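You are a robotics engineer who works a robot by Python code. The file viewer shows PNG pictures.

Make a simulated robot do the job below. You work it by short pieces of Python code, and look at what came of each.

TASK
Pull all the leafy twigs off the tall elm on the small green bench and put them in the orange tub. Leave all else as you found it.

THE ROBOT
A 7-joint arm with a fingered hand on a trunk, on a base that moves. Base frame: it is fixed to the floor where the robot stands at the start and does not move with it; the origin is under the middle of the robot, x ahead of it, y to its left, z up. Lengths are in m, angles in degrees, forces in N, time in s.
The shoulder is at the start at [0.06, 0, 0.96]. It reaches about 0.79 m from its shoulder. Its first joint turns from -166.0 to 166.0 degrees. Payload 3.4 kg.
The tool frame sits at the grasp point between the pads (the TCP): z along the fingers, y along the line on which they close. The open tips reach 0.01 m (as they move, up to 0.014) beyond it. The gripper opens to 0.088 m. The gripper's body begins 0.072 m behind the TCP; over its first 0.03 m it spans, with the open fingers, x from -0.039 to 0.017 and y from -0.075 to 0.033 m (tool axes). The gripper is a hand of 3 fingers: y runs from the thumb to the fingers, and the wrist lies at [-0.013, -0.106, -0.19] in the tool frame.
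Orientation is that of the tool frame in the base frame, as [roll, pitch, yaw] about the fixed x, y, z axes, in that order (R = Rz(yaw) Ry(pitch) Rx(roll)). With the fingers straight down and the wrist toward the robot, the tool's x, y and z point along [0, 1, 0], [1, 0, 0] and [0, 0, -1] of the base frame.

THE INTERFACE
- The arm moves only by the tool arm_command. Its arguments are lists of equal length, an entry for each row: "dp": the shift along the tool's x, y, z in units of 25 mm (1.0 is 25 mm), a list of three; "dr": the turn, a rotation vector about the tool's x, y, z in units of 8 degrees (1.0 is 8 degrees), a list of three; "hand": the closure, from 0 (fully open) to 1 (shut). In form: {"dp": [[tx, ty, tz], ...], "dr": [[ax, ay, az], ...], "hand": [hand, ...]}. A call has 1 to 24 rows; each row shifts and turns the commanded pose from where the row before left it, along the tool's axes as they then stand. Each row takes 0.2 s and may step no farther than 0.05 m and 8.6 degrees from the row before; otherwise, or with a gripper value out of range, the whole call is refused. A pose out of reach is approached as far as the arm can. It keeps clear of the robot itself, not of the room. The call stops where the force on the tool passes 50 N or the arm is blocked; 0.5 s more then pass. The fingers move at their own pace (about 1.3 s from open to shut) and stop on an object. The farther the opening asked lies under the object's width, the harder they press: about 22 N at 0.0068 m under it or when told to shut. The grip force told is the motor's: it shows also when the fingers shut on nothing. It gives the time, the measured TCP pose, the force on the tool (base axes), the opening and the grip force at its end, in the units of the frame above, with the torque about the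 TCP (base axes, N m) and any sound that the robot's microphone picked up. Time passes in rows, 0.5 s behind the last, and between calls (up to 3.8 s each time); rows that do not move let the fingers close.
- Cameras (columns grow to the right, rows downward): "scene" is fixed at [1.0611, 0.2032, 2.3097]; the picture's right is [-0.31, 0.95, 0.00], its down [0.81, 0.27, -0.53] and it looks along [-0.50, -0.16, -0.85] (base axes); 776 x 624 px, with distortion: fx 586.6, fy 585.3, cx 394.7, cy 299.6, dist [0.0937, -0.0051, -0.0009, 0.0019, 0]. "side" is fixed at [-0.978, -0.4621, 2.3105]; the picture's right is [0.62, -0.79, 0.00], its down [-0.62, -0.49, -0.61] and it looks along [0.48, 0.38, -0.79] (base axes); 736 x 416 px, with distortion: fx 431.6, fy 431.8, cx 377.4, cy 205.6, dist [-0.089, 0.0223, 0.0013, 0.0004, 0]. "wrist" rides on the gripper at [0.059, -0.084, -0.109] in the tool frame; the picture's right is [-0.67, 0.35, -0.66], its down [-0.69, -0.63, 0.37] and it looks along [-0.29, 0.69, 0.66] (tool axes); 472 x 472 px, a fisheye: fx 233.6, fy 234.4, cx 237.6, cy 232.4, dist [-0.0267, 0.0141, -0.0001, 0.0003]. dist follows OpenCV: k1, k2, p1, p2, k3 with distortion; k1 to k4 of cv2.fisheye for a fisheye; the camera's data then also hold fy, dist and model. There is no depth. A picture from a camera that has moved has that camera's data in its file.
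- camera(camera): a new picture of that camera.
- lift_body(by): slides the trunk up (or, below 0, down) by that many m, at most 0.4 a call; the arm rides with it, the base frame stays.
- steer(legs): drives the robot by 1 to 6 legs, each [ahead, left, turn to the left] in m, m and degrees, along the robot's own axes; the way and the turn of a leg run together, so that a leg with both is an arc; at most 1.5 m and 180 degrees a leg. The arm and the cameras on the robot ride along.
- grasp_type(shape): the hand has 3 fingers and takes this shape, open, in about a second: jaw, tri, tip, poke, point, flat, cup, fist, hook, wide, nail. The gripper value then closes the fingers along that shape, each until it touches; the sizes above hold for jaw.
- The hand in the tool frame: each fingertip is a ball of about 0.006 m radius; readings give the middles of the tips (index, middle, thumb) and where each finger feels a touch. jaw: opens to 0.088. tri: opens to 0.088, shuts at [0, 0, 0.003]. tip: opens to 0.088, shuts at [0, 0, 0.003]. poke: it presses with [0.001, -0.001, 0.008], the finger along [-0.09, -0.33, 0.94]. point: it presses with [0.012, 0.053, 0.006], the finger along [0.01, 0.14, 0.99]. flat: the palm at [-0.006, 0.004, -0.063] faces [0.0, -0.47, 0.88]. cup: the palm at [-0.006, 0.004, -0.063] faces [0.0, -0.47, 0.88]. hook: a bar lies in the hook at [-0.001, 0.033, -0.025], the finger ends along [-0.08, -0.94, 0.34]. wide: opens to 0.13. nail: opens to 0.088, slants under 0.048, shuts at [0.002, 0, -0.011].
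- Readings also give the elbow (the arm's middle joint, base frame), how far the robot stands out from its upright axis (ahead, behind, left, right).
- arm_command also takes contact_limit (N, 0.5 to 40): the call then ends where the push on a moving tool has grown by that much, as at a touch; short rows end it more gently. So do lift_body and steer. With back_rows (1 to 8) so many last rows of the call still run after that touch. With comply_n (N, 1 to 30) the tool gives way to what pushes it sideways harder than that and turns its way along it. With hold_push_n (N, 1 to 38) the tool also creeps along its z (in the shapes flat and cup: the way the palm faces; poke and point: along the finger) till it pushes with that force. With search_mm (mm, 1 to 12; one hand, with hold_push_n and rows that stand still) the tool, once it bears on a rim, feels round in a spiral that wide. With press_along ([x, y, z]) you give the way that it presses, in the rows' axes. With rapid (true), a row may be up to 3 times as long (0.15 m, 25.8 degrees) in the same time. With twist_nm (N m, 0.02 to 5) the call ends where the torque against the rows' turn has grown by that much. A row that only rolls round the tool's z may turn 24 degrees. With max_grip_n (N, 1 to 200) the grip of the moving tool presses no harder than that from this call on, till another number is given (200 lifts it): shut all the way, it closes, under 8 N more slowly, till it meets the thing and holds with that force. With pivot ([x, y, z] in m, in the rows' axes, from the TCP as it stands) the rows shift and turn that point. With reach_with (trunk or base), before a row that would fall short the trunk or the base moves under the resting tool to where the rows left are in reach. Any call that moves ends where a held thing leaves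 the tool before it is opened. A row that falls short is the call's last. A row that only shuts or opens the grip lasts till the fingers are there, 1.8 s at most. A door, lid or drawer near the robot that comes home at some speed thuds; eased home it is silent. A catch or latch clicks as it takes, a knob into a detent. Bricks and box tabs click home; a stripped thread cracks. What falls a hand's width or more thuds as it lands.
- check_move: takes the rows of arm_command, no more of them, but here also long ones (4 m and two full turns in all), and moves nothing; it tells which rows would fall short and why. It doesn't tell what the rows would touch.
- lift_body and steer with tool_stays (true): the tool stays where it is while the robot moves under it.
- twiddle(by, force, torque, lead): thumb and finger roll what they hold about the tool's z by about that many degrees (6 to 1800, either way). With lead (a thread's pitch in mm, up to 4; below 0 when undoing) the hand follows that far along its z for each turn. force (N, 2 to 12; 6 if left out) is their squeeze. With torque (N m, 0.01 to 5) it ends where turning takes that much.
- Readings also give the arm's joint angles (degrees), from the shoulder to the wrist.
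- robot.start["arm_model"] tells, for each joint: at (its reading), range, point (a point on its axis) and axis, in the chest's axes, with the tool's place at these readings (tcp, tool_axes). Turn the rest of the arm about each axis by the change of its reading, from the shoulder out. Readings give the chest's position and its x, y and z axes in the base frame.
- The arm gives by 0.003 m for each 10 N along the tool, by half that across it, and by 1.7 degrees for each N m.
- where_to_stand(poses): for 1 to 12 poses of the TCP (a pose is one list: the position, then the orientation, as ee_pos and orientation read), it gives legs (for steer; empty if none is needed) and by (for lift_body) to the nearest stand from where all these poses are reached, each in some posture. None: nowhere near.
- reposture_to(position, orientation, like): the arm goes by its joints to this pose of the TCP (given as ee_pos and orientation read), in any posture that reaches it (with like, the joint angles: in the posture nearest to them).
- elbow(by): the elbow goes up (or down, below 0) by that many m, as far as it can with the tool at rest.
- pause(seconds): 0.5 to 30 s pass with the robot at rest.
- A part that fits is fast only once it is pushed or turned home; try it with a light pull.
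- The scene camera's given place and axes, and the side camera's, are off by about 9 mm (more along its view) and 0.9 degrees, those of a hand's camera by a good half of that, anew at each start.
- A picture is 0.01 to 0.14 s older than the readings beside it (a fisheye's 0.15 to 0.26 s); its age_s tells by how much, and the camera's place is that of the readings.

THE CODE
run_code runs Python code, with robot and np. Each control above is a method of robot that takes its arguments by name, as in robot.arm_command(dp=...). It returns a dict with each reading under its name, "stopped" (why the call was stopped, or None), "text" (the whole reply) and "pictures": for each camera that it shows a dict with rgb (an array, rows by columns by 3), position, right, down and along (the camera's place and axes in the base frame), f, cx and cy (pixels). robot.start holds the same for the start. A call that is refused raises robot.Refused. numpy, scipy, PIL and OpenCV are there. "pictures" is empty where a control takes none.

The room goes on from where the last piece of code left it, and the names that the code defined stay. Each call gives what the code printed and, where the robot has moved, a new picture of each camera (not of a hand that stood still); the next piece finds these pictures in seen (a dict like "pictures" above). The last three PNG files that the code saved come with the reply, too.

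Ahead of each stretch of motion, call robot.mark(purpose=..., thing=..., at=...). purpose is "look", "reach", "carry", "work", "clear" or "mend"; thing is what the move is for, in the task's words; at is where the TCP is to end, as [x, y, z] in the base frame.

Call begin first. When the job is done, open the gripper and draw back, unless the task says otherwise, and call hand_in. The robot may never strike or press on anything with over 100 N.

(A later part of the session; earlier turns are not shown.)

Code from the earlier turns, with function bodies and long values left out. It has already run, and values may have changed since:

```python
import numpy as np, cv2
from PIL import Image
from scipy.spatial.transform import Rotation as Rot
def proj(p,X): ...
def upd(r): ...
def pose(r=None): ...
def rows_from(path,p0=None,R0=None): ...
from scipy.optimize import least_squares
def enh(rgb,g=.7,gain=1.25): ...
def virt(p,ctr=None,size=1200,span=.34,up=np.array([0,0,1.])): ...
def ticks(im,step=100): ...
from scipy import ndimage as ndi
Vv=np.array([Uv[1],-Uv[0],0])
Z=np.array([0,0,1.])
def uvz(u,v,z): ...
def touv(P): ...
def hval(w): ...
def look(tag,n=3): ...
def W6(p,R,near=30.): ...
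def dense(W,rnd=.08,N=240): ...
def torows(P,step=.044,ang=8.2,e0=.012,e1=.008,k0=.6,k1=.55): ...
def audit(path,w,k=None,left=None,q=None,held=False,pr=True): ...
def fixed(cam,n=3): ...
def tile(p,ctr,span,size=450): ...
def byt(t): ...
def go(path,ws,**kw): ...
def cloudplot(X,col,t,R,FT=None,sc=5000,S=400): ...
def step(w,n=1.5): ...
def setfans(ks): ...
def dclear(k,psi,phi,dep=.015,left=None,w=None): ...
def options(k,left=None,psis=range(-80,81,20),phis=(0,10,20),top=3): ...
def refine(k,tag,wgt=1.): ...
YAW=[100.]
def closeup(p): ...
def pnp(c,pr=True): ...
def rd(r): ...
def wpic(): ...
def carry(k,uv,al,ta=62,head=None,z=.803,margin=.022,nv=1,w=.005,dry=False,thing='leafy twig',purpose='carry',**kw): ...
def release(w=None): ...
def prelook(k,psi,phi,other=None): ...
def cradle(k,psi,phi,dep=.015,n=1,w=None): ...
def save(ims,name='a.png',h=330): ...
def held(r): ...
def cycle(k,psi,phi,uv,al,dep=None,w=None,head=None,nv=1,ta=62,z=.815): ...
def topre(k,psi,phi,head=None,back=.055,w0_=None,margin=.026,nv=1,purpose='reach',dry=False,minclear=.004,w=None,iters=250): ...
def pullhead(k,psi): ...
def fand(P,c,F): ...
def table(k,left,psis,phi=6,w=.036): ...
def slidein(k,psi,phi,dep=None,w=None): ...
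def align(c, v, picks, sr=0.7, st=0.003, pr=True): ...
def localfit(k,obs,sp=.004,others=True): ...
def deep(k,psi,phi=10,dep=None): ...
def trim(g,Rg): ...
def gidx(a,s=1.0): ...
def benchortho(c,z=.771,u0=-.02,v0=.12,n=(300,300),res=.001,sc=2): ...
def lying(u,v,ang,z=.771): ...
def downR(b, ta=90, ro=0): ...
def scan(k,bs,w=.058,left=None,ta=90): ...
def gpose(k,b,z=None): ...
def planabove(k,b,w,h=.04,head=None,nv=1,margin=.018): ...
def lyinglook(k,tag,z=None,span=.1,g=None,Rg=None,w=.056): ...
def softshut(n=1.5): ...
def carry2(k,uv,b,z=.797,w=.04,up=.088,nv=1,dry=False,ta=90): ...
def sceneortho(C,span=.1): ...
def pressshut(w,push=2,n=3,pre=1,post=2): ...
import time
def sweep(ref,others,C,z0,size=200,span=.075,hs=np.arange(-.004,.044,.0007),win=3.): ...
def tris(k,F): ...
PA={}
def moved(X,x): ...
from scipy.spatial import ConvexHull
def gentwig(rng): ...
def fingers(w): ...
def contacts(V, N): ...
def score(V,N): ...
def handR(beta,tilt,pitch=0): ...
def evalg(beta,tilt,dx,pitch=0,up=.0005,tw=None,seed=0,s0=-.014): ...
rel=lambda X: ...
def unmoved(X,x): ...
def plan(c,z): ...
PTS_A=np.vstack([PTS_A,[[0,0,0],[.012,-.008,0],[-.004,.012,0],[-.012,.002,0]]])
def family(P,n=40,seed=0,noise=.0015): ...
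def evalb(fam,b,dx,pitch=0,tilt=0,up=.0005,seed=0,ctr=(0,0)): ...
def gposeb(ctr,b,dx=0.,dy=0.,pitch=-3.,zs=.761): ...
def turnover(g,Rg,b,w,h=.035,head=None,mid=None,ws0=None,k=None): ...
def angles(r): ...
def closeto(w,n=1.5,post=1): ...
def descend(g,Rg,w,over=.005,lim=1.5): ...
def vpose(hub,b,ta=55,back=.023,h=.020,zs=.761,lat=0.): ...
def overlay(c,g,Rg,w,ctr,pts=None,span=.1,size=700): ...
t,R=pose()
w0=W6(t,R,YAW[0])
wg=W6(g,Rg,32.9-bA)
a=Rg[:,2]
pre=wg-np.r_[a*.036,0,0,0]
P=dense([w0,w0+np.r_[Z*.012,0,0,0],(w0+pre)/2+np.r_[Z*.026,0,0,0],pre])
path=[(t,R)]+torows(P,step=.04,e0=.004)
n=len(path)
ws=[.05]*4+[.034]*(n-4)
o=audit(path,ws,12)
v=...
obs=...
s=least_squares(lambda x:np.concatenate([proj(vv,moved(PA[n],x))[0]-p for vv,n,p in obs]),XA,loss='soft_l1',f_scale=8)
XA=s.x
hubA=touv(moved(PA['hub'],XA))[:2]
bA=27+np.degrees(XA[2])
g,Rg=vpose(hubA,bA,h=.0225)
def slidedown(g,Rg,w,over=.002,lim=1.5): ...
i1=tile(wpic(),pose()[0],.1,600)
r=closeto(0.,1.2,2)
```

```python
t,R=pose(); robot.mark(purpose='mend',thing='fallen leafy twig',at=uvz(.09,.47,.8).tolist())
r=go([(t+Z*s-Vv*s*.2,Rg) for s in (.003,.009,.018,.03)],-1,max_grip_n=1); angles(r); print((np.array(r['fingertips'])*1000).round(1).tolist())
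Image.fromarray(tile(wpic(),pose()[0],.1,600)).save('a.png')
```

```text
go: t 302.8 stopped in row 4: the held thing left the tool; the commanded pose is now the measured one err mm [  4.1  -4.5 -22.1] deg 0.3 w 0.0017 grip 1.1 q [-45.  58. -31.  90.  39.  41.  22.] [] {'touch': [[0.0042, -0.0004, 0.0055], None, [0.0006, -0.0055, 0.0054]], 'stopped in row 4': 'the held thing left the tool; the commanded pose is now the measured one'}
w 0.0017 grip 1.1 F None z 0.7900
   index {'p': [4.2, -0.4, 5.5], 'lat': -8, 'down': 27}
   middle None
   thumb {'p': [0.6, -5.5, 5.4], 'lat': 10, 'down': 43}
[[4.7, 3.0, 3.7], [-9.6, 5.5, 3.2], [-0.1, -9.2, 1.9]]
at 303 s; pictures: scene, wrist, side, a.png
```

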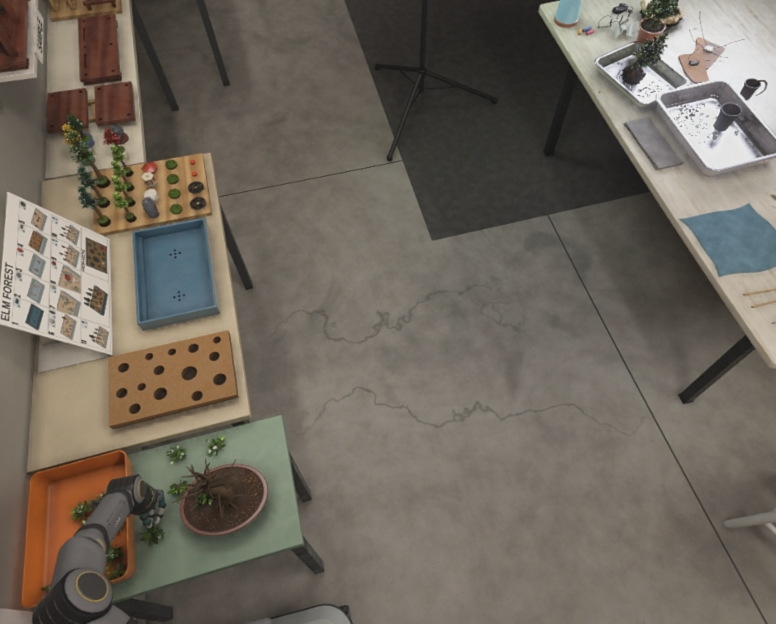

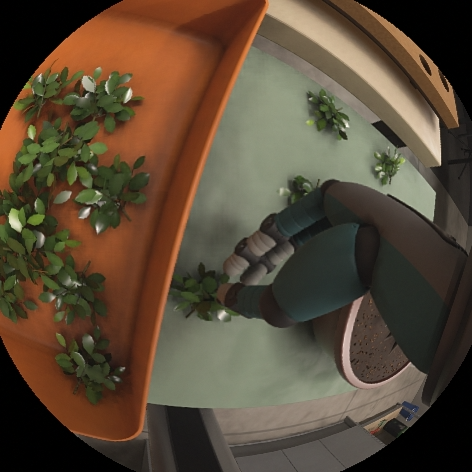

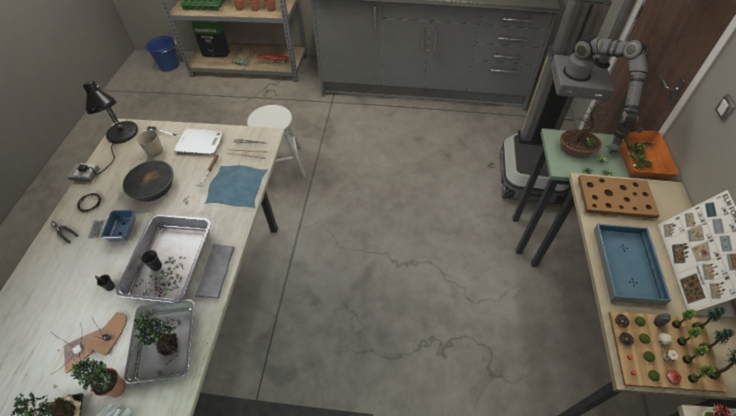

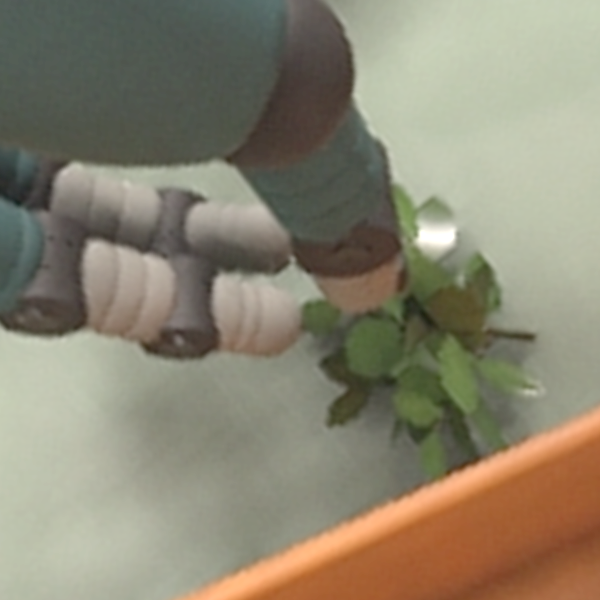

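```python
def fib(n):
    i=np.arange(n)+.5; z=1-2*i/n; a=i*np.pi*(3-5**.5); r=np.sqrt(1-z*z); return np.c_[r*np.cos(a),r*np.sin(a),z]
GRES=.0015; GN=np.array([62,62,48]); G0=-(GN-1)*GRES/2
GP=(np.stack(np.meshgrid(*[np.arange(n) for n in GN],indexing='ij'),-1).reshape(-1,3)*GRES+G0).astype(np.float32)
def mkbody(Q):
    H=ConvexHull(Q); c=Q[H.vertices].mean(0); T=Q[H.simplices]; vol=np.abs(np.einsum('ij,ij->i',T[:,0]-c,np.cross(T[:,1]-c,T[:,2]-c))); cm=((T.sum(1)+c)/4*vol[:,None]).sum(0)/vol.sum()
    V=Q[H.vertices]-cm; E=H.equations[:,:3]; D=[E,fib(300)]
    for i,nb in enumerate(H.neighbors):
        for j in nb:
            if j>i:
                m=int(np.arccos(np.clip(E[i]@E[j],-1,1))/np.radians(8))
                if m>0: f=(np.arange(1,m+1)/(m+1))[:,None]; x=E[i]*(1-f)+E[j]*f; D.append(x/np.linalg.norm(x,axis=1)[:,None])
    D=np.vstack(D).astype(np.float32); h=(V@D.T).max(0).astype(np.float32)
    S=np.concatenate([(GP[i:i+20000]@D.T-h).max(1) for i in range(0,len(GP),20000)]).reshape(GN); S=ndi.gaussian_filter(S,.4,mode='nearest')
    G=np.stack([S]+list(np.gradient(S,GRES)),-1).astype(np.float32)
    if len(V)>28: V=V[np.argsort(-np.linalg.norm(V/np.abs(V).max(0),axis=1))[:28]]
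    Vp=np.zeros((28,3),np.float32); Vp[:len(V)]=V
    return dict(G=G.reshape(-1,4),V=Vp,cm=cm)
def crs(a,b): return np.stack([a[...,1]*b[...,2]-a[...,2]*b[...,1],a[...,2]*b[...,0]-a[...,0]*b[...,2],a[...,0]*b[...,1]-a[...,1]*b[...,0]],-1)
# finger joints (tip, dip, pip) shut / open
J0=np.array([[[x,.006,.0035],[x,.019,-.008],[xb,.034,-.028]] for x,xb in ((.005,.007),(-.009,-.014))]+[[[0,-.006,.0025],[0,-.014,-.016],[.003,-.013,-.04]]],np.float32)
J1=np.array([[[x,.05,.003],[x,.054,-.012],[xb,.052,-.037]] for x,xb in ((.005,.007),(-.009,-.014))]+[[[0,-.05,.002],[0,-.045,-.02],[.003,-.032,-.042]]],np.float32)
LR=np.array([.0058,.007,.0058,.007,.006,.008],np.float32); SS=np.linspace(0,1,5).astype(np.float32)
def simulate(B,bi,g,R,w,mu,Fmax=1.2,v=.025,tc=1.1,tl=.7,lift=.025,mub=.6,trace=False,hook=None):
    f4=np.float32; n=len(bi); GG=np.concatenate([b['G'] for b in B]); off=(bi*int(GN.prod()))[:,None]; V=np.array([b['V'] for b in B])[bi]
    x=np.array([b['cm'] for b in B],f4)[bi]; M=np.tile(np.eye(3,dtype=f4),(n,1,1)); vel=np.zeros((n,3),f4); om=np.zeros((n,3),f4)
    g=np.array(g,f4); R=np.array(R,f4); s=np.tile((np.ones(n)*w/.088).astype(f4)[:,None],(1,2)); mu=(np.ones(n)*mu).astype(f4)[:,None]
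    dt=8e-4; m=.008; I=m*.014**2; k=700.; ft=np.zeros((n,6,3),f4); st_=np.array([GN[1]*GN[2],GN[2],1]); cor=np.array([[a,b,c] for a in (0,1) for b in (0,1) for c in (0,1)]); co=cor@st_
    Pold=None; Fm=np.zeros((n,2),f4); out=[]; nst=int((tc+tl)/dt); g0=g.copy(); R0=R.copy(); ar=np.arange(n)[:,None]; a6=np.arange(6)[None]
    for it in range(nst):
        t=it*dt
        if hook: g,R=hook(t,g0,R0)
        else: g=g0+np.array([0,0,lift*min(1,max(0,t-tc)/(tl*.6))],f4)
        ss=s[:,[0,0,1]][:,:,None,None]; J=J0+(J1-J0)*ss; Jw=J.reshape(n,9,3)@R.transpose(0,2,1)+g[:,None]; Jw=Jw.reshape(n,3,3,3)
        A=Jw[:,:,:2].reshape(n,6,3); Dd=Jw[:,:,1:].reshape(n,6,3)-A; Ab=(A-x[:,None])@M; Db=Dd@M
        if it%6==0:
            q=((Ab[:,:,None]+Db[:,:,None]*SS[:,None]).reshape(n,30,3)-G0.astype(f4))/f4(GRES); qi=np.clip(np.rint(q),0,GN-1).astype(np.int64); e=GG[off+qi@st_]
            d=(e[...,0]+((q-qi)*e[...,1:]).sum(-1)*GRES).reshape(n,6,5)
            if it==0: lam=SS[d.argmin(2)]
            else:
                j=d.argmin(2); lam=np.where(np.abs(SS[j]-lam)>.3,SS[j],lam)
        q=np.clip((Ab+Db*lam[...,None]-G0.astype(f4))/f4(GRES),0,(GN-1.001).astype(f4)); qi=q.astype(np.int64); fr=q-qi.astype(f4); e=GG[(off+qi@st_)[...,None]+co].reshape(n,6,2,2,2,4)
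        e=e[:,:,0]+(e[:,:,1]-e[:,:,0])*fr[:,:,0,None,None,None]; e=e[:,:,0]+(e[:,:,1]-e[:,:,0])*fr[:,:,1,None,None]; e=e[:,:,0]+(e[:,:,1]-e[:,:,0])*fr[:,:,2,None]
        nb=e[...,1:]; L2=(Db*Db).sum(-1); sl=(nb*Db).sum(-1); inside=(lam>0)&(lam<1)
        Pc=A+Dd*lam[...,None]; vP=np.zeros_like(Pc) if Pold is None else (Pc-(Pold[0]+Pold[1]*lam[...,None]))/dt; Pold=(A,Dd)
        lam=np.clip(lam-sl/L2*.0015,0,1).astype(f4); nb=nb-Db*(sl/L2*inside)[...,None]; nb/=np.linalg.norm(nb,axis=-1,keepdims=True)+1e-9
        nw=nb@M.transpose(0,2,1); pen=LR-e[...,0]; rp=Pc-nw*LR[:,None]-x[:,None]; vr=vel[:,None]+crs(om[:,None],rp)-vP; vn=(vr*nw).sum(-1)
        fn=np.maximum(0,k*pen+.5*vn)*(pen>0); vt=vr-nw*vn[...,None]; ft=ft-nw*(ft*nw).sum(-1)[...,None]-vt*f4(k*dt); fx=ft-vt*.4; mg=np.linalg.norm(fx,axis=-1)+1e-9; c_=np.minimum(1,mu*fn/mg)[...,None]; fx*=c_; ft*=c_
        F=fx-nw*fn[...,None]; Ft=F.sum(1); Tq=crs(rp,F).sum(1)
        fy=(F@R[:,:,1,None])[...,0]; Fm+=(np.c_[-fy[:,:4].sum(1),fy[:,4:].sum(1)]-Fm)*.1
        if t>.1: s=np.maximum(0,s-np.clip(1-Fm/Fmax,-1,1)*f4(v*2/.088*dt))
        rv=V@M.transpose(0,2,1); pz=-(rv[...,2]+x[:,2:3]); vv=vel[:,None]+crs(om[:,None],rv); fb=np.maximum(0,300*pz-.25*vv[...,2])*(pz>0); sp=np.hypot(vv[...,0],vv[...,1])+1e-6
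        Fb=vv*(-np.minimum(mub*fb/sp,.9*(pz>0)))[...,None]; Fb[...,2]=fb; Ft+=Fb.sum(1); Tq+=crs(rv,Fb).sum(1); Ft[:,2]-=.04
        vel+=(Ft-vel*.05)*f4(dt/m); om+=(Tq-om*1.5e-5)*f4(dt/I); x+=vel*f4(dt); M+=crs(om[:,None]*f4(dt),M.transpose(0,2,1)).transpose(0,2,1)
        if it%20==0: M=1.5*M-.5*M@M.transpose(0,2,1)@M
        if trace and it%125==0: out.append((round(t,2),x.copy(),s.copy(),fn.copy(),M.copy()))
    zmin=(V@M.transpose(0,2,1))[...,2].min(1)+x[:,2]; ok=(zmin>.002)&(Fm.min(1)>Fmax*.5)
    ang=np.degrees(np.arctan((np.linalg.norm(fx,axis=-1)*fn).sum(1)/((fn*fn).sum(1)+1e-9)))
    return (ok,ang,out) if trace else (ok,ang)
def bodies(P,n,seed=0,noise=.0013,lo=.88):
    rng=np.random.default_rng(seed); out=[]
    for i in range(n):
        c=P.mean(0); Q=c+(P-c)*rng.uniform(lo,1.)+rng.normal(size=P.shape)*noise; Q[:,2]-=np.sort(Q[:,2])[2]; Q[:,2]=np.maximum(Q[:,2],0); out.append(mkbody(Q*[1,-1,1]))
    return out
t0=time.time(); BA=bodies(PTS_A,12); print('sdf',time.time()-t0)
def place(b,dx,dy=0.,pitch=0.,tilt=0.,up=.0005,w=.06,rng=None,ctr=(0,0)):
    R=handR(-b+(rng.normal()*4 if rng else 0),tilt,pitch); R0=handR(-b,0,0); g=np.array([ctr[0],-ctr[1],0])+R0[:,0]*dx+R0[:,1]*dy+(np.r_[rng.normal(size=2)*.0015,0] if rng else 0)
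    J=(J0+(J1-J0)*w/.088).reshape(9,3)@R.T; g[2]=up-(J[:,2]-np.array([.006,.007,.0085]*3)).min(); return g,R
def trial(B,confs,rep=12,mu=.5,seed=0,**kw):
    rng=np.random.default_rng(seed); G=[];Rr=[];W=[];bi=[]
    for cf in confs:
        for i in range(rep): g_,R_=place(rng=rng,**cf); G.append(g_);Rr.append(R_);W.append(cf.get('w',.06));bi.append(i%len(B))
    ok,ang=simulate(B,np.array(bi),G,Rr,np.array(W),mu,**kw); return ok.reshape(len(confs),rep),ang.reshape(len(confs),rep)
past=[dict(b=20,dx=.002,up=.001,w=.056),dict(b=118,dx=.0023,w=.066),dict(b=-22,dx=-.004,pitch=-3,w=.062),dict(b=27,dx=.002,dy=.008,pitch=35,w=.036)]
for mu in (.4,.6,.9):
    t0=time.time(); ok,ang=trial(BA,past,mu=mu); print(mu,ok.mean(1).round(2),'%.1fs'%(time.time()-t0))
```

```text
sdf 1.8122081756591797
0.4 [0.67 0.75 0.42 0.  ] 1.0s
0.6 [0.58 1.   0.75 0.92] 1.0s
0.9 [0.92 1.   1.   1.  ] 1.0s
at 303 s; pictures: none, as the robot has not moved
```

```python
BA=bodies(PTS_A,40,seed=3,noise=.0016,lo=.85)
for mu in (.25,.32,.4):
    ok,ang=trial(BA,past,rep=40,mu=mu); print(mu,ok.mean(1).round(2),'all fail',(~ok).all(0).mean())
t0=time.time(); DXs=(-.009,-.006,-.003,0,.003,.006,.009); bs=list(range(-180,180,15))
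confs=[dict(b=b,dx=dx,pitch=0,w=.068) for b in bs for dx in DXs]
ok,ang=trial(BA,confs,rep=20,mu=.33,tc=1.3); P_=ok.mean(1).reshape(len(bs),-1)
for b,p in zip(bs,P_): print('%5d'%b,' '.join('%.2f'%x for x in p))
print(time.time()-t0)
```

```text
0.25 [0.05 0.3  0.2  0.  ] all fail 0.525
0.32 [0.28 0.5  0.6  0.  ] all fail 0.125
0.4 [0.68 0.7  0.52 0.  ] all fail 0.025
 -180 0.00 0.00 0.10 0.25 0.30 0.20 0.15
 -165 0.00 0.10 0.10 0.10 0.10 0.05 0.05
 -150 0.05 0.15 0.30 0.50 0.30 0.30 0.15
 -135 0.35 0.40 0.50 0.45 0.45 0.25 0.25
 -120 0.35 0.35 0.50 0.50 0.40 0.50 0.15
 -105 0.50 0.40 0.60 0.55 0.45 0.55 0.25
  -90 0.10 0.20 0.20 0.30 0.45 0.40 0.30
  -75 0.00 0.00 0.05 0.35 0.25 0.25 0.20
  -60 0.00 0.00 0.05 0.15 0.50 0.40 0.15
  -45 0.00 0.25 0.55 0.50 0.30 0.10 0.05
  -30 0.00 0.20 0.20 0.25 0.25 0.05 0.00
  -15 0.00 0.10 0.45 0.25 0.15 0.10 0.00
    0 0.00 0.00 0.10 0.20 0.20 0.10 0.10
   15 0.00 0.00 0.05 0.35 0.35 0.35 0.30
   30 0.00 0.00 0.10 0.30 0.45 0.35 0.15
   45 0.00 0.15 0.20 0.25 0.35 0.30 0.20
   60 0.00 0.15 0.20 0.45 0.30 0.20 0.20
   75 0.00 0.15 0.30 0.30 0.25 0.10 0.15
   90 0.10 0.20 0.35 0.10 0.15 0.10 0.00
  105 0.05 0.00 0.05 0.10 0.15 0.05 0.00
  120 0.00 0.05 0.30 0.50 0.40 0.15 0.00
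  135 0.05 0.35 0.60 0.90 0.85 0.70 0.35
  150 0.05 0.40 0.60 0.70 0.75 0.85 0.55
  165 0.00 0.10 0.40 0.60 0.55 0.50 0.40
50.952890157699585
at 303 s; pictures: none, as the robot has not moved
```

```python
t0=time.time(); rng=np.random.default_rng(5); TWg=[gentwig(rng) for _ in range(48)]
BG=[mkbody(t['V']+[.014,0,0]) for t in TWg]
def rsearch(B,n,rng,rep=8,mu=.38,lims=None,**kw):
    L=dict(b=(-180,180),dx=(-.012,.012),dy=(-.006,.012),pitch=(-25,40),tilt=(-55,55)); L.update(lims or {})
    confs=[{**{k:float(rng.uniform(*v)) for k,v in L.items()},'w':.072} for _ in range(n)]; return confs,run_confs(B,confs,rng,rep,mu,**kw)
def run_confs(B,confs,rng,rep,mu,**kw):
    G=[];Rr=[];W=[];bi=[]
    for cf in confs:
        for i,j in enumerate(rng.permutation(max(len(B),rep))[:rep]%len(B)): g_,R_=place(rng=rng,**cf); G.append(g_);Rr.append(R_);W.append(cf['w']);bi.append(j)
    res=[]
    for a in range(0,len(bi),1500):
        res.append(simulate(B,np.array(bi[a:a+1500]),G[a:a+1500],Rr[a:a+1500],np.array(W[a:a+1500]),mu,**{'tc':1.5,**kw})[0])
    return np.concatenate(res).reshape(len(confs),rep).mean(1)
confs,p=rsearch(BG,900,rng,rep=5,lims=dict(b=(0,180))); print(time.time()-t0,p.mean())
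RS=[(confs,p)]
Xc=np.array([[c[k] for k in ('b','dx','dy','pitch','tilt')] for c in confs]); sc_=np.array([20,.005,.008,12,22])
Wt=np.exp(-.5*(((Xc[:,None]-Xc[None])/sc_)**2).sum(-1)); ps=(Wt@p+.3*1)/(Wt.sum(1)+1)
for i in np.argsort(-ps)[:15]: print((Xc[i]*[1,1000,1000,1,1]).round(),p[i],ps[i].round(2))
```

```text
88.84943389892578 0.104
[155.   3.  10.  -3. -44.] 1.0 0.32
[120.   1.  -5.  -5. -50.] 0.6 0.32
[171.   2.   8. -14. -51.] 0.2 0.3
[177.   5.   5.   0. -38.] 0.6 0.3
[125.   4.   0. -11. -52.] 0.6 0.29
[165.   7.   5. -11. -45.] 0.6 0.29
[ 24.  10.   9.  -4. -50.] 0.6 0.28
[180.   2.  -1.   5.  50.] 0.8 0.28
[123.   3.  -4. -18. -52.] 0.0 0.27
[154.  -2.   3.  -4. -43.] 0.8 0.27
[122.   0.  -3.  -5. -34.] 0.8 0.27
[ 74.  -0.  -4.   2. -53.] 0.6 0.27
[  6.   3.  -5. -10. -27.] 0.4 0.27
[178.   4.  11.  10. -41.] 0.2 0.27
[124.   1.  10.  -6. -45.] 0.4 0.26
at 303 s; pictures: none, as the robot has not moved
```

```python
def silh(c,C,size=260,span=.085,w=None):
    v=virt(c,C,size,span); a=v['rgb'].astype(np.float32); lum=a.mean(2); ch=(a[...,1]-a[...,2])/(lum+8); rg=(a[...,0]-a[...,1])/(lum+8)
    b=(ch>.07)&(ch<.22)&(rg<0)&(rg>-.13)&(lum>np.percentile(lum,45)); L0=np.median(lum[b]); c0=np.median(ch[b]); r0=np.median(rg[b])
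    J,I=np.meshgrid(np.linspace(-1,1,size),np.linspace(-1,1,size)); A=np.stack([J*0+1,J,I],-1); m=b&(lum<L0*1.15); co=np.linalg.lstsq(A[m],lum[m],rcond=None)[0]; Lb=A@co
    hand=((rg>.03)&(ch<.33))|((rg<-.17)&(ch<.13))|(rg>.25)|(lum<4); hand=cv2.morphologyEx(hand.astype(np.uint8),cv2.MORPH_OPEN,np.ones((9,9),np.uint8))
    hand=cv2.dilate(cv2.morphologyEx(hand,cv2.MORPH_CLOSE,np.ones((31,31),np.uint8)),np.ones((11,11),np.uint8))>0
    s=np.maximum.reduce([(ch-c0-.05)/.09,(.52-lum/Lb)/.14,(lum/Lb-1.06)/.08]); s=np.clip(s,0,1)
    v['s']=s.astype(np.float32); v['unk']=hand; v['tag']=c.get('tag'); return v
def showsil(vs,per=5):
    ims=[]
    for v in vs:
        a=enh(v['rgb'],.62,1.35).copy(); m=np.dstack([v['s']*255]*3).astype(np.uint8); m[v['unk']]=m[v['unk']]//3+np.array([0,0,120],np.uint8); cv2.putText(m,str(v['tag']),(4,18),0,.6,(255,255,0),2); ims.append(np.vstack([a,m]))
    while len(ims)%per: ims.append(ims[0]*0)
    return np.vstack([np.hstack(ims[i:i+per]) for i in range(0,len(ims),per)])
X1=np.zeros(3); X2=np.array([.0214,.006,np.radians(12)]); X3=np.array([.0282,.0058,np.radians(2)])
AV=[('ab12c',X1),('ab12d',X1),('at12n',X1),('lift12',X1),('ab12e',X1),('ab12f2',X2),('ab12g',X2),('pre12v',X3)]
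SA=[silh(byt(t),moved(uvz(.174,.336,.775),x)) for t,x in AV]
Image.fromarray(showsil(SA,8)).save('a.png')
```

```text
at 303 s; pictures: none, as the robot has not moved
```

View a.png

```text
The path a.png is not an absolute path, it should start with `/`. Maybe you meant /a.png?
```

```python
im=showsil(SA,4); print(im.shape); Image.fromarray(cv2.resize(im,None,fx=1.4,fy=1.4)).save('b.png')
```

```text
(1040, 1040, 3)
at 303 s; pictures: b.png
```

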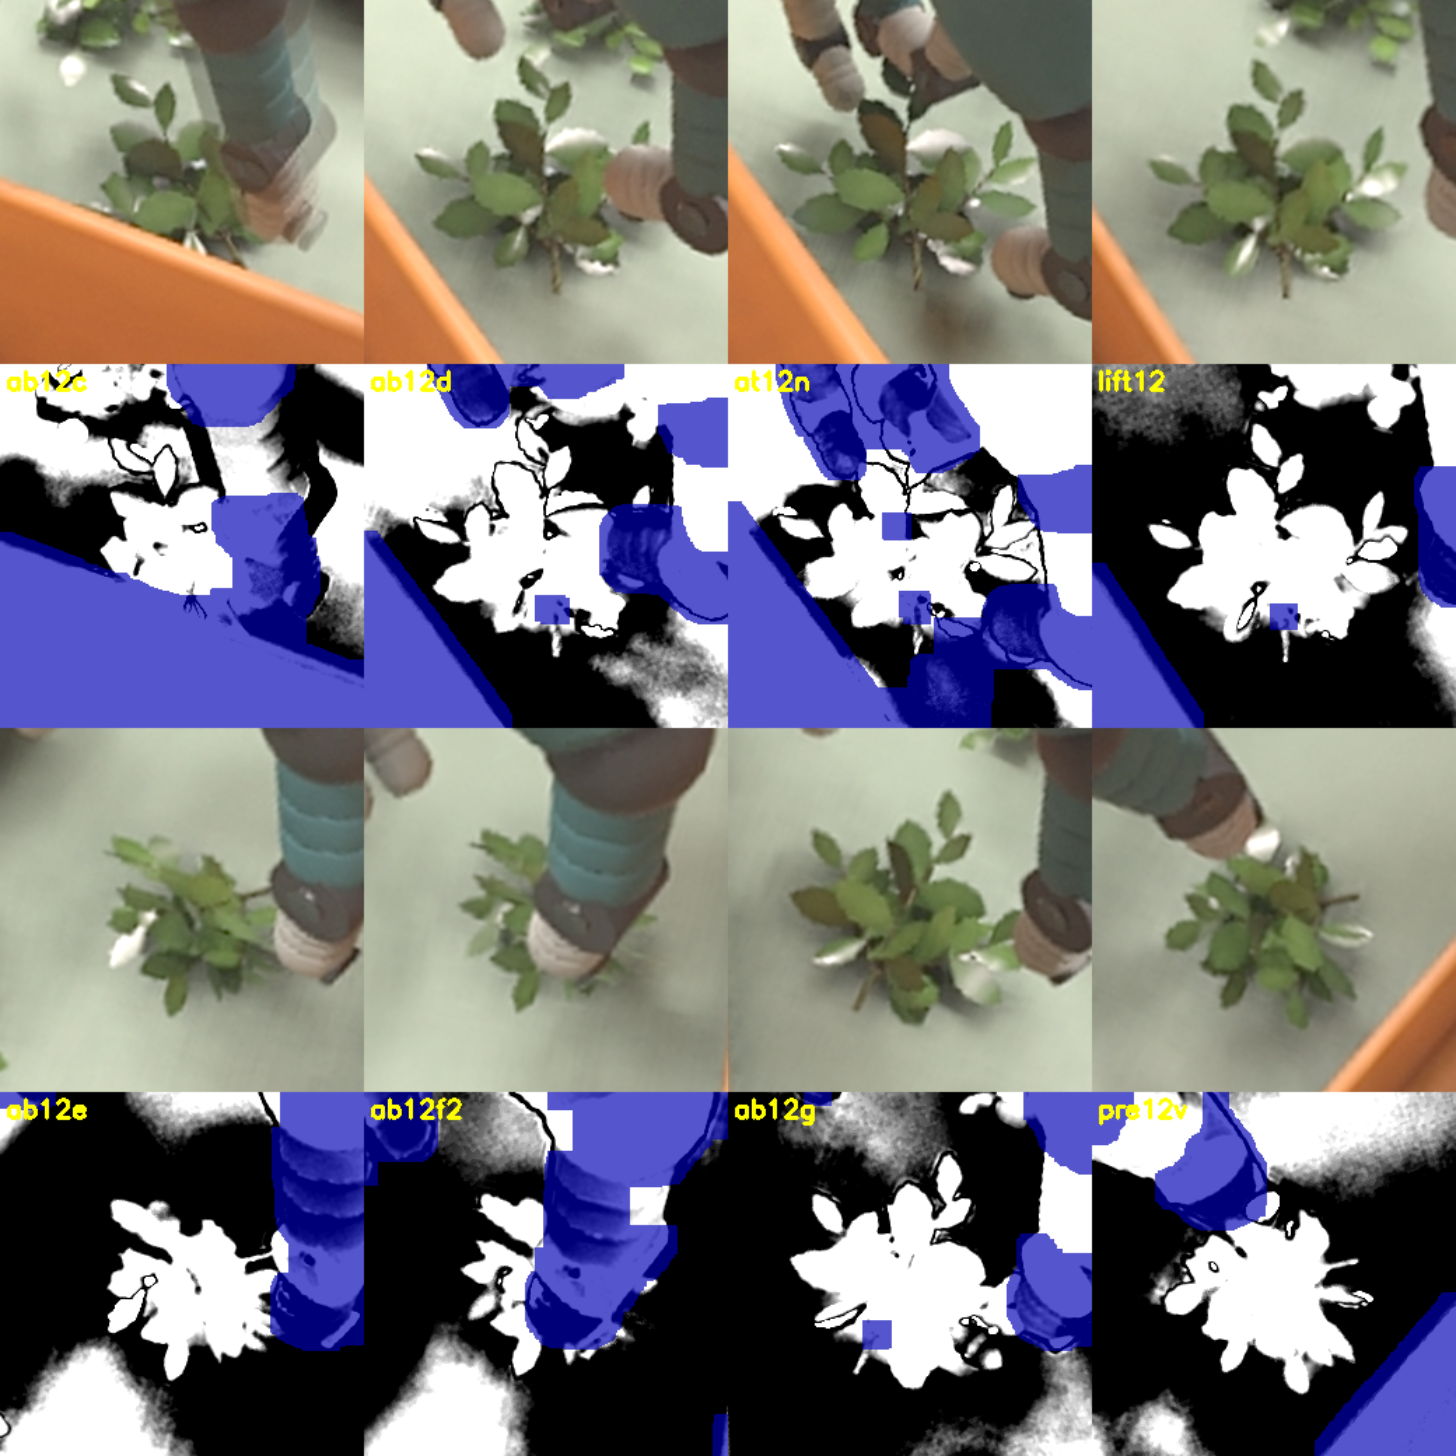

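```python
AV=[('lift12',X1),('ab12e',X1),('ab12g',X2),('pre12v',X3)]
WV=[virt(byt(t),moved(uvz(.174,.336,.775),x),800,.072) for t,x in AV]
ims=[ticks(enh(v['rgb'],.55,1.4),50) for v in WV]
Image.fromarray(np.vstack([np.hstack(ims[:2]),np.hstack(ims[2:])])).save('a.png')
```

```text
at 303 s; pictures: a.png
```

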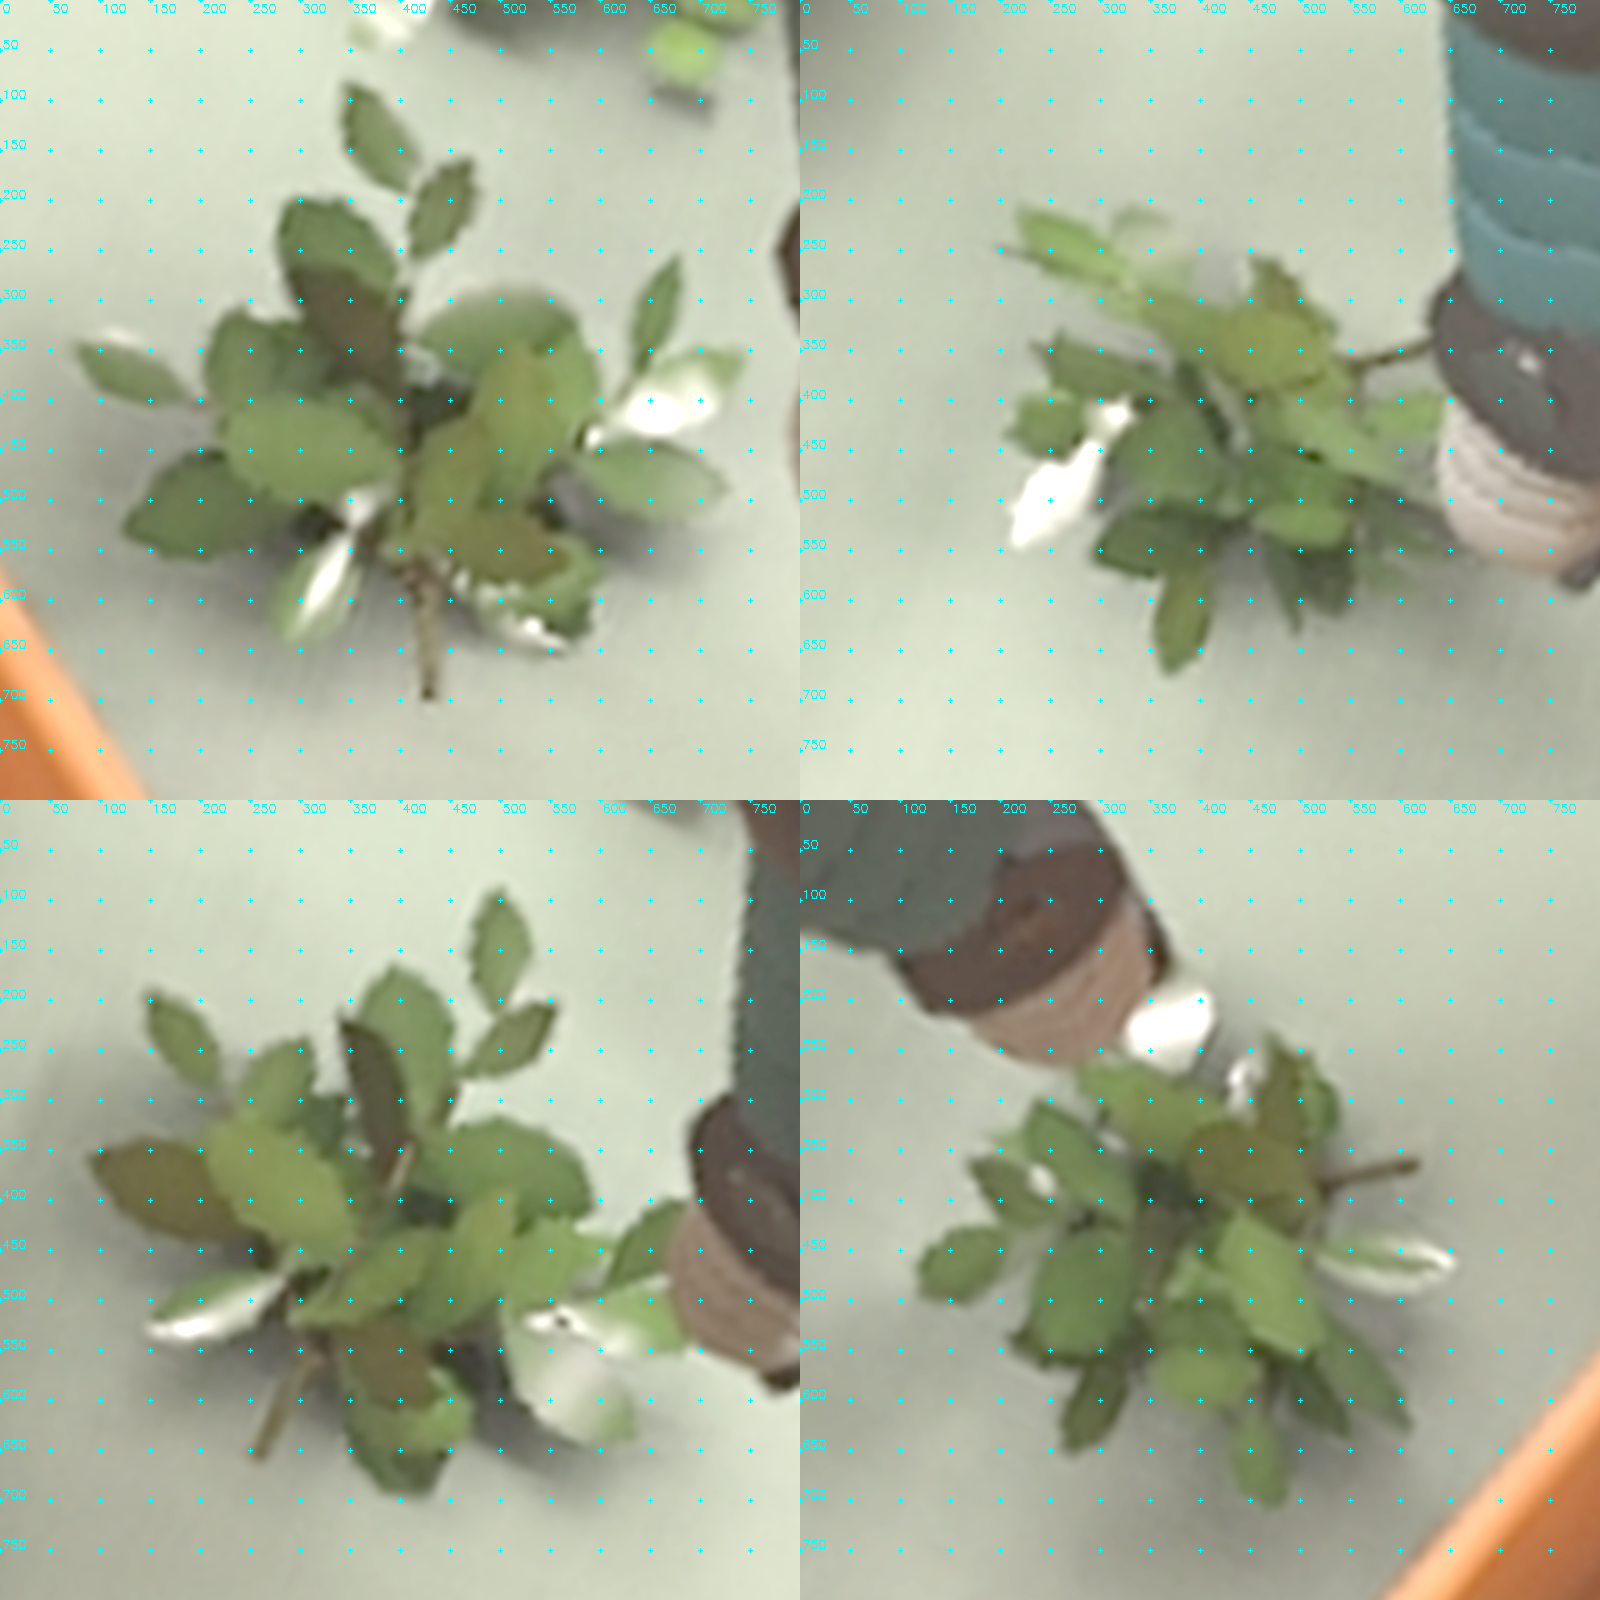

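```python
F={'top':[(345,83),(213,545),(500,87),(120,488)],'leaf2':[(472,158),(205,428),(556,205),(168,355)],'rtip':[(679,257),(198,247),None,None],'r2':[(742,355),(216,207),None,None],'r3':[(727,487),(345,207),(635,640),(385,165)],
'ltip':[(74,343),None,(146,190),(480,706)],'l2':[(123,528),None,(88,358),(612,630)],'lowleaf':[(288,642),None,(146,532),(657,465)],'hub':[(424,570),(552,363),(312,545),(522,385)],'stalk':[(429,701),None,(256,663),(621,365)],
'rb':[(572,560),(460,260),(430,605),(467,235)],'rlow':[(590,632),None,(425,697),(540,320)],'lowtip':[None,(367,675),None,(267,652)],'low2':[None,(290,556),None,(208,538)],'low3':[None,(540,615),None,(548,638)],'bigR':[(580,335),(230,343),(595,405),(233,298)],'mainL':[(285,200),None,(392,167),(255,560)]}
NM=list(F)
def f(x):
    P=x[:3*len(NM)].reshape(-1,3); xs=[X1,X1,x[-14:-11],x[-11:-8]]; of=x[-8:].reshape(4,2); r=[]
    for p,n in zip(P,NM):
        for i,u in enumerate(F[n]):
            if u: r.append((proj(WV[i],moved(uvz(.174+p[0],.336+p[1],.761+p[2]),xs[i]))[0]+of[i]*11000-u)/6)
    return np.concatenate(r+[of.ravel()/.0012])
x0=np.r_[np.tile([0,0,.012],len(NM)),X2,X3,np.zeros(8)]; s=least_squares(f,x0,x_scale=.003,loss='soft_l1'); PB=s.x[:3*len(NM)].reshape(-1,3); i=0
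for p,n in zip(PB,NM):
    m=2*sum(u is not None for u in F[n]); print(n,(p*1000).round(1),(s.fun[i:i+m]*6).round()); i+=m
print(s.x[-14:-8].round(4),(s.x[-8:]*1000).round(1))
```

```text
top [-24.5  -6.6  28.7] [ -1.  -0.  -9. -46.  -4.   5.  -0.  10.]
leaf2 [-13.  -12.4  25.6] [ -4.   0.   2. -39.   5.   3.  -3.  14.]
rtip [  3.9 -22.9  20.9] [-6.  5. -8. -4.]
r2 [ 12.7 -25.   15.3] [ 2. -2.  3.  2.]
r3 [ 21.3 -16.9   9.8] [ -0.   8. -12.   2. -18.  -2.  -3. -16.]
ltip [-18.1  25.7  21.8] [ 1.  0. -3.  0. -1. -0.]
l2 [-4.1 30.  14.3] [ 1. -2.  2.  1.  3.  1.]
lowleaf [11.7 23.4 10.6] [ 1.  2.  2. -2.  1.  1.]
hub [11.8  9.3  8.8] [ 1. -0. -6.  6. -1. -2. 13. -3.]
stalk [20.3 14.   2.8] [ 7. -2. -1. -1.  3.  4.]
rb [19.2 -1.9 11.2] [ 7. -5.  5.  1.  9. -1. 24. 11.]
rlow [21.2 -0.9 -1.4] [-15.   7.  -0.  -1. -34. -28.]
lowtip [-23.4   6.4   7.1] [ 0.  0. -0. -0.]
low2 [-20.5  -1.9  17.1] [-1. -1.  1.  1.]
low3 [-4.  23.  -3.6] [ 75.   3. -10.  -6.]
bigR [ -0.5 -16.5  13.1] [  0. -24.  10.   8.   7.   2.   4.  -2.]
mainL [-20.5   3.1  22.7] [-4.  1. -3.  1. -7. -5.]
[ 0.0234  0.0048  0.2421  0.0287  0.0028 -0.0212] [ 3.4 -0.5  0.5 -0.1  0.1 -1.2 -0.1  1.6]
at 303 s; pictures: none, as the robot has not moved
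```

```python
PBd=dict(zip(NM,PB))
def bodiesA(n,seed=0,noise=.001):
    rng=np.random.default_rng(seed); out=[]
    for i in range(n):
        P=np.array([PBd[k] for k in ('top','leaf2','rtip','r2','r3','ltip','l2','lowleaf','rb','lowtip','mainL','bigR')]+[[.0203,.014,.0015],[.0212,-.001,.0005],[.022,-.005,.007],[.003,.012,.018],[.01,0,.017]]); P=P+rng.normal(size=P.shape)*noise
        U=np.array([[-.005,.022,0],[-.012,.003,0],[.006,-.014,.002],[-.012,-.01,.006]])+rng.normal(size=(4,3))*[.004,.004,.0015]
        Q=np.vstack([P,U]); c=np.array([0,0,.011]); Q=c+(Q-c)*rng.uniform(.93,1.); Q[:,2]-=np.sort(Q[:,2])[2]; Q[:,2]=np.maximum(Q[:,2],0); out.append(mkbody(Q*[1,-1,1]))
    return out
BA=bodiesA(24)
for mu in (.3,.4,.5,.6):
    ok,ang=trial(BA,past,rep=48,mu=mu,tc=1.3); print(mu,ok.mean(1).round(2),'all fail',(~ok).all(0).mean())
t0=time.time(); DXs=(-.009,-.006,-.003,0,.003,.006,.009); bs=list(range(-180,180,15)); rng=np.random.default_rng(0)
confs=[dict(b=b,dx=dx,w=.068) for b in bs for dx in DXs]; P_=run_confs(BA,confs,rng,20,.4,tc=1.3).reshape(len(bs),-1)
for b,p in zip(bs,P_): print('%5d'%b,' '.join('%.2f'%x for x in p))
```

```text
0.3 [0.   0.5  0.17 0.  ] all fail 0.4583333333333333
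0.4 [0.   0.71 0.17 0.  ] all fail 0.2708333333333333
0.5 [0.06 0.77 0.15 0.12] all fail 0.14583333333333334
0.6 [0.33 0.94 0.23 0.85] all fail 0.0
 -180 0.10 0.15 0.15 0.30 0.25 0.20 0.00
 -165 0.00 0.00 0.00 0.10 0.00 0.00 0.00
 -150 0.10 0.55 0.50 0.20 0.05 0.00 0.00
 -135 0.70 0.65 0.90 0.95 0.80 0.30 0.15
 -120 0.85 0.90 0.95 1.00 0.90 0.90 0.60
 -105 0.80 0.90 0.95 0.85 0.80 0.80 0.60
  -90 0.50 0.95 0.90 0.90 0.85 0.70 0.40
  -75 0.05 0.20 0.50 0.75 0.70 0.60 0.10
  -60 0.00 0.05 0.30 0.50 0.60 0.40 0.10
  -45 0.10 0.40 0.45 0.35 0.20 0.00 0.00
  -30 0.10 0.20 0.20 0.55 0.30 0.10 0.00
  -15 0.00 0.00 0.15 0.30 0.30 0.10 0.15
    0 0.00 0.00 0.05 0.10 0.15 0.15 0.00
   15 0.00 0.00 0.05 0.05 0.00 0.00 0.10
   30 0.00 0.00 0.00 0.00 0.10 0.10 0.10
   45 0.00 0.00 0.00 0.10 0.55 0.70 0.45
   60 0.00 0.00 0.15 0.55 0.85 0.80 0.55
   75 0.00 0.15 0.35 0.75 0.75 0.75 0.40
   90 0.05 0.05 0.30 0.70 0.65 0.35 0.15
  105 0.10 0.15 0.50 0.60 0.40 0.25 0.00
  120 0.15 0.20 0.65 0.90 0.60 0.15 0.05
  135 0.10 0.55 0.65 0.60 0.55 0.40 0.15
  150 0.00 0.10 0.30 0.55 0.80 0.85 0.55
  165 0.00 0.10 0.35 0.45 0.60 0.65 0.40
at 303 s; pictures: none, as the robot has not moved
```

```python
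rng=np.random.default_rng(1); t0=time.time()
for pitch,tilt in ((0,0),(-6,0),(6,0),(12,0),(0,20),(0,-20)):
    bs=(55,65,75,118); DXs=(-.002,.001,.004,.007)
    confs=[dict(b=b,dx=dx,w=.066,pitch=pitch,tilt=tilt) for b in bs for dx in DXs]; P_=run_confs(BA,confs,rng,24,.4,tc=1.3).reshape(len(bs),-1)
    print('pitch',pitch,'tilt',tilt,' | '.join('%d: '%b+' '.join('%.2f'%x for x in p) for b,p in zip(bs,P_)))
print(time.time()-t0)
r=upd(robot.pause(seconds=.5)); angles(r)
c=look('slip12c',3); v=virt(c,uvz(.214,.348,.775),800,.08); sc=fixed('scene',5); v2=virt(sc,uvz(.214,.348,.775),800,.1)
Image.fromarray(np.hstack([ticks(enh(v['rgb'],.55,1.4),50),ticks(enh(v2['rgb'],.55,1.4),50)])).save('a.png')
```

```text
pitch 0 tilt 0 55: 0.12 0.46 0.79 0.79 | 65: 0.46 0.75 0.79 0.71 | 75: 0.46 0.88 0.67 0.54 | 118: 0.75 0.88 0.71 0.21
pitch -6 tilt 0 55: 0.29 0.58 0.75 0.92 | 65: 0.54 0.83 0.96 0.75 | 75: 0.75 0.83 0.83 0.58 | 118: 0.58 0.33 0.17 0.17
pitch 6 tilt 0 55: 0.00 0.08 0.21 0.29 | 65: 0.04 0.21 0.46 0.42 | 75: 0.33 0.42 0.54 0.46 | 118: 0.67 0.71 0.33 0.04
pitch 12 tilt 0 55: 0.00 0.00 0.00 0.00 | 65: 0.00 0.00 0.00 0.00 | 75: 0.00 0.00 0.00 0.00 | 118: 0.38 0.58 0.42 0.33
pitch 0 tilt 20 55: 0.12 0.38 0.58 0.71 | 65: 0.58 0.67 0.88 0.79 | 75: 0.67 0.79 0.92 0.71 | 118: 0.79 0.62 0.58 0.46
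pitch 0 tilt -20 55: 0.12 0.42 0.46 0.79 | 65: 0.33 0.71 0.79 0.79 | 75: 0.58 0.83 0.75 0.54 | 118: 0.67 0.54 0.29 0.12
37.7932915687561
w 0.0007 grip 1.4 F [-0.43, 0.12, 0.81] z 0.7901
   index {'p': [4.0, -0.7, 5.3], 'lat': -9, 'down': 26}
   middle None
   thumb {'p': [0.1, -5.3, 5.7], 'lat': 0, 'down': 22}
at 303 s; pictures: scene, wrist, side, a.png
```

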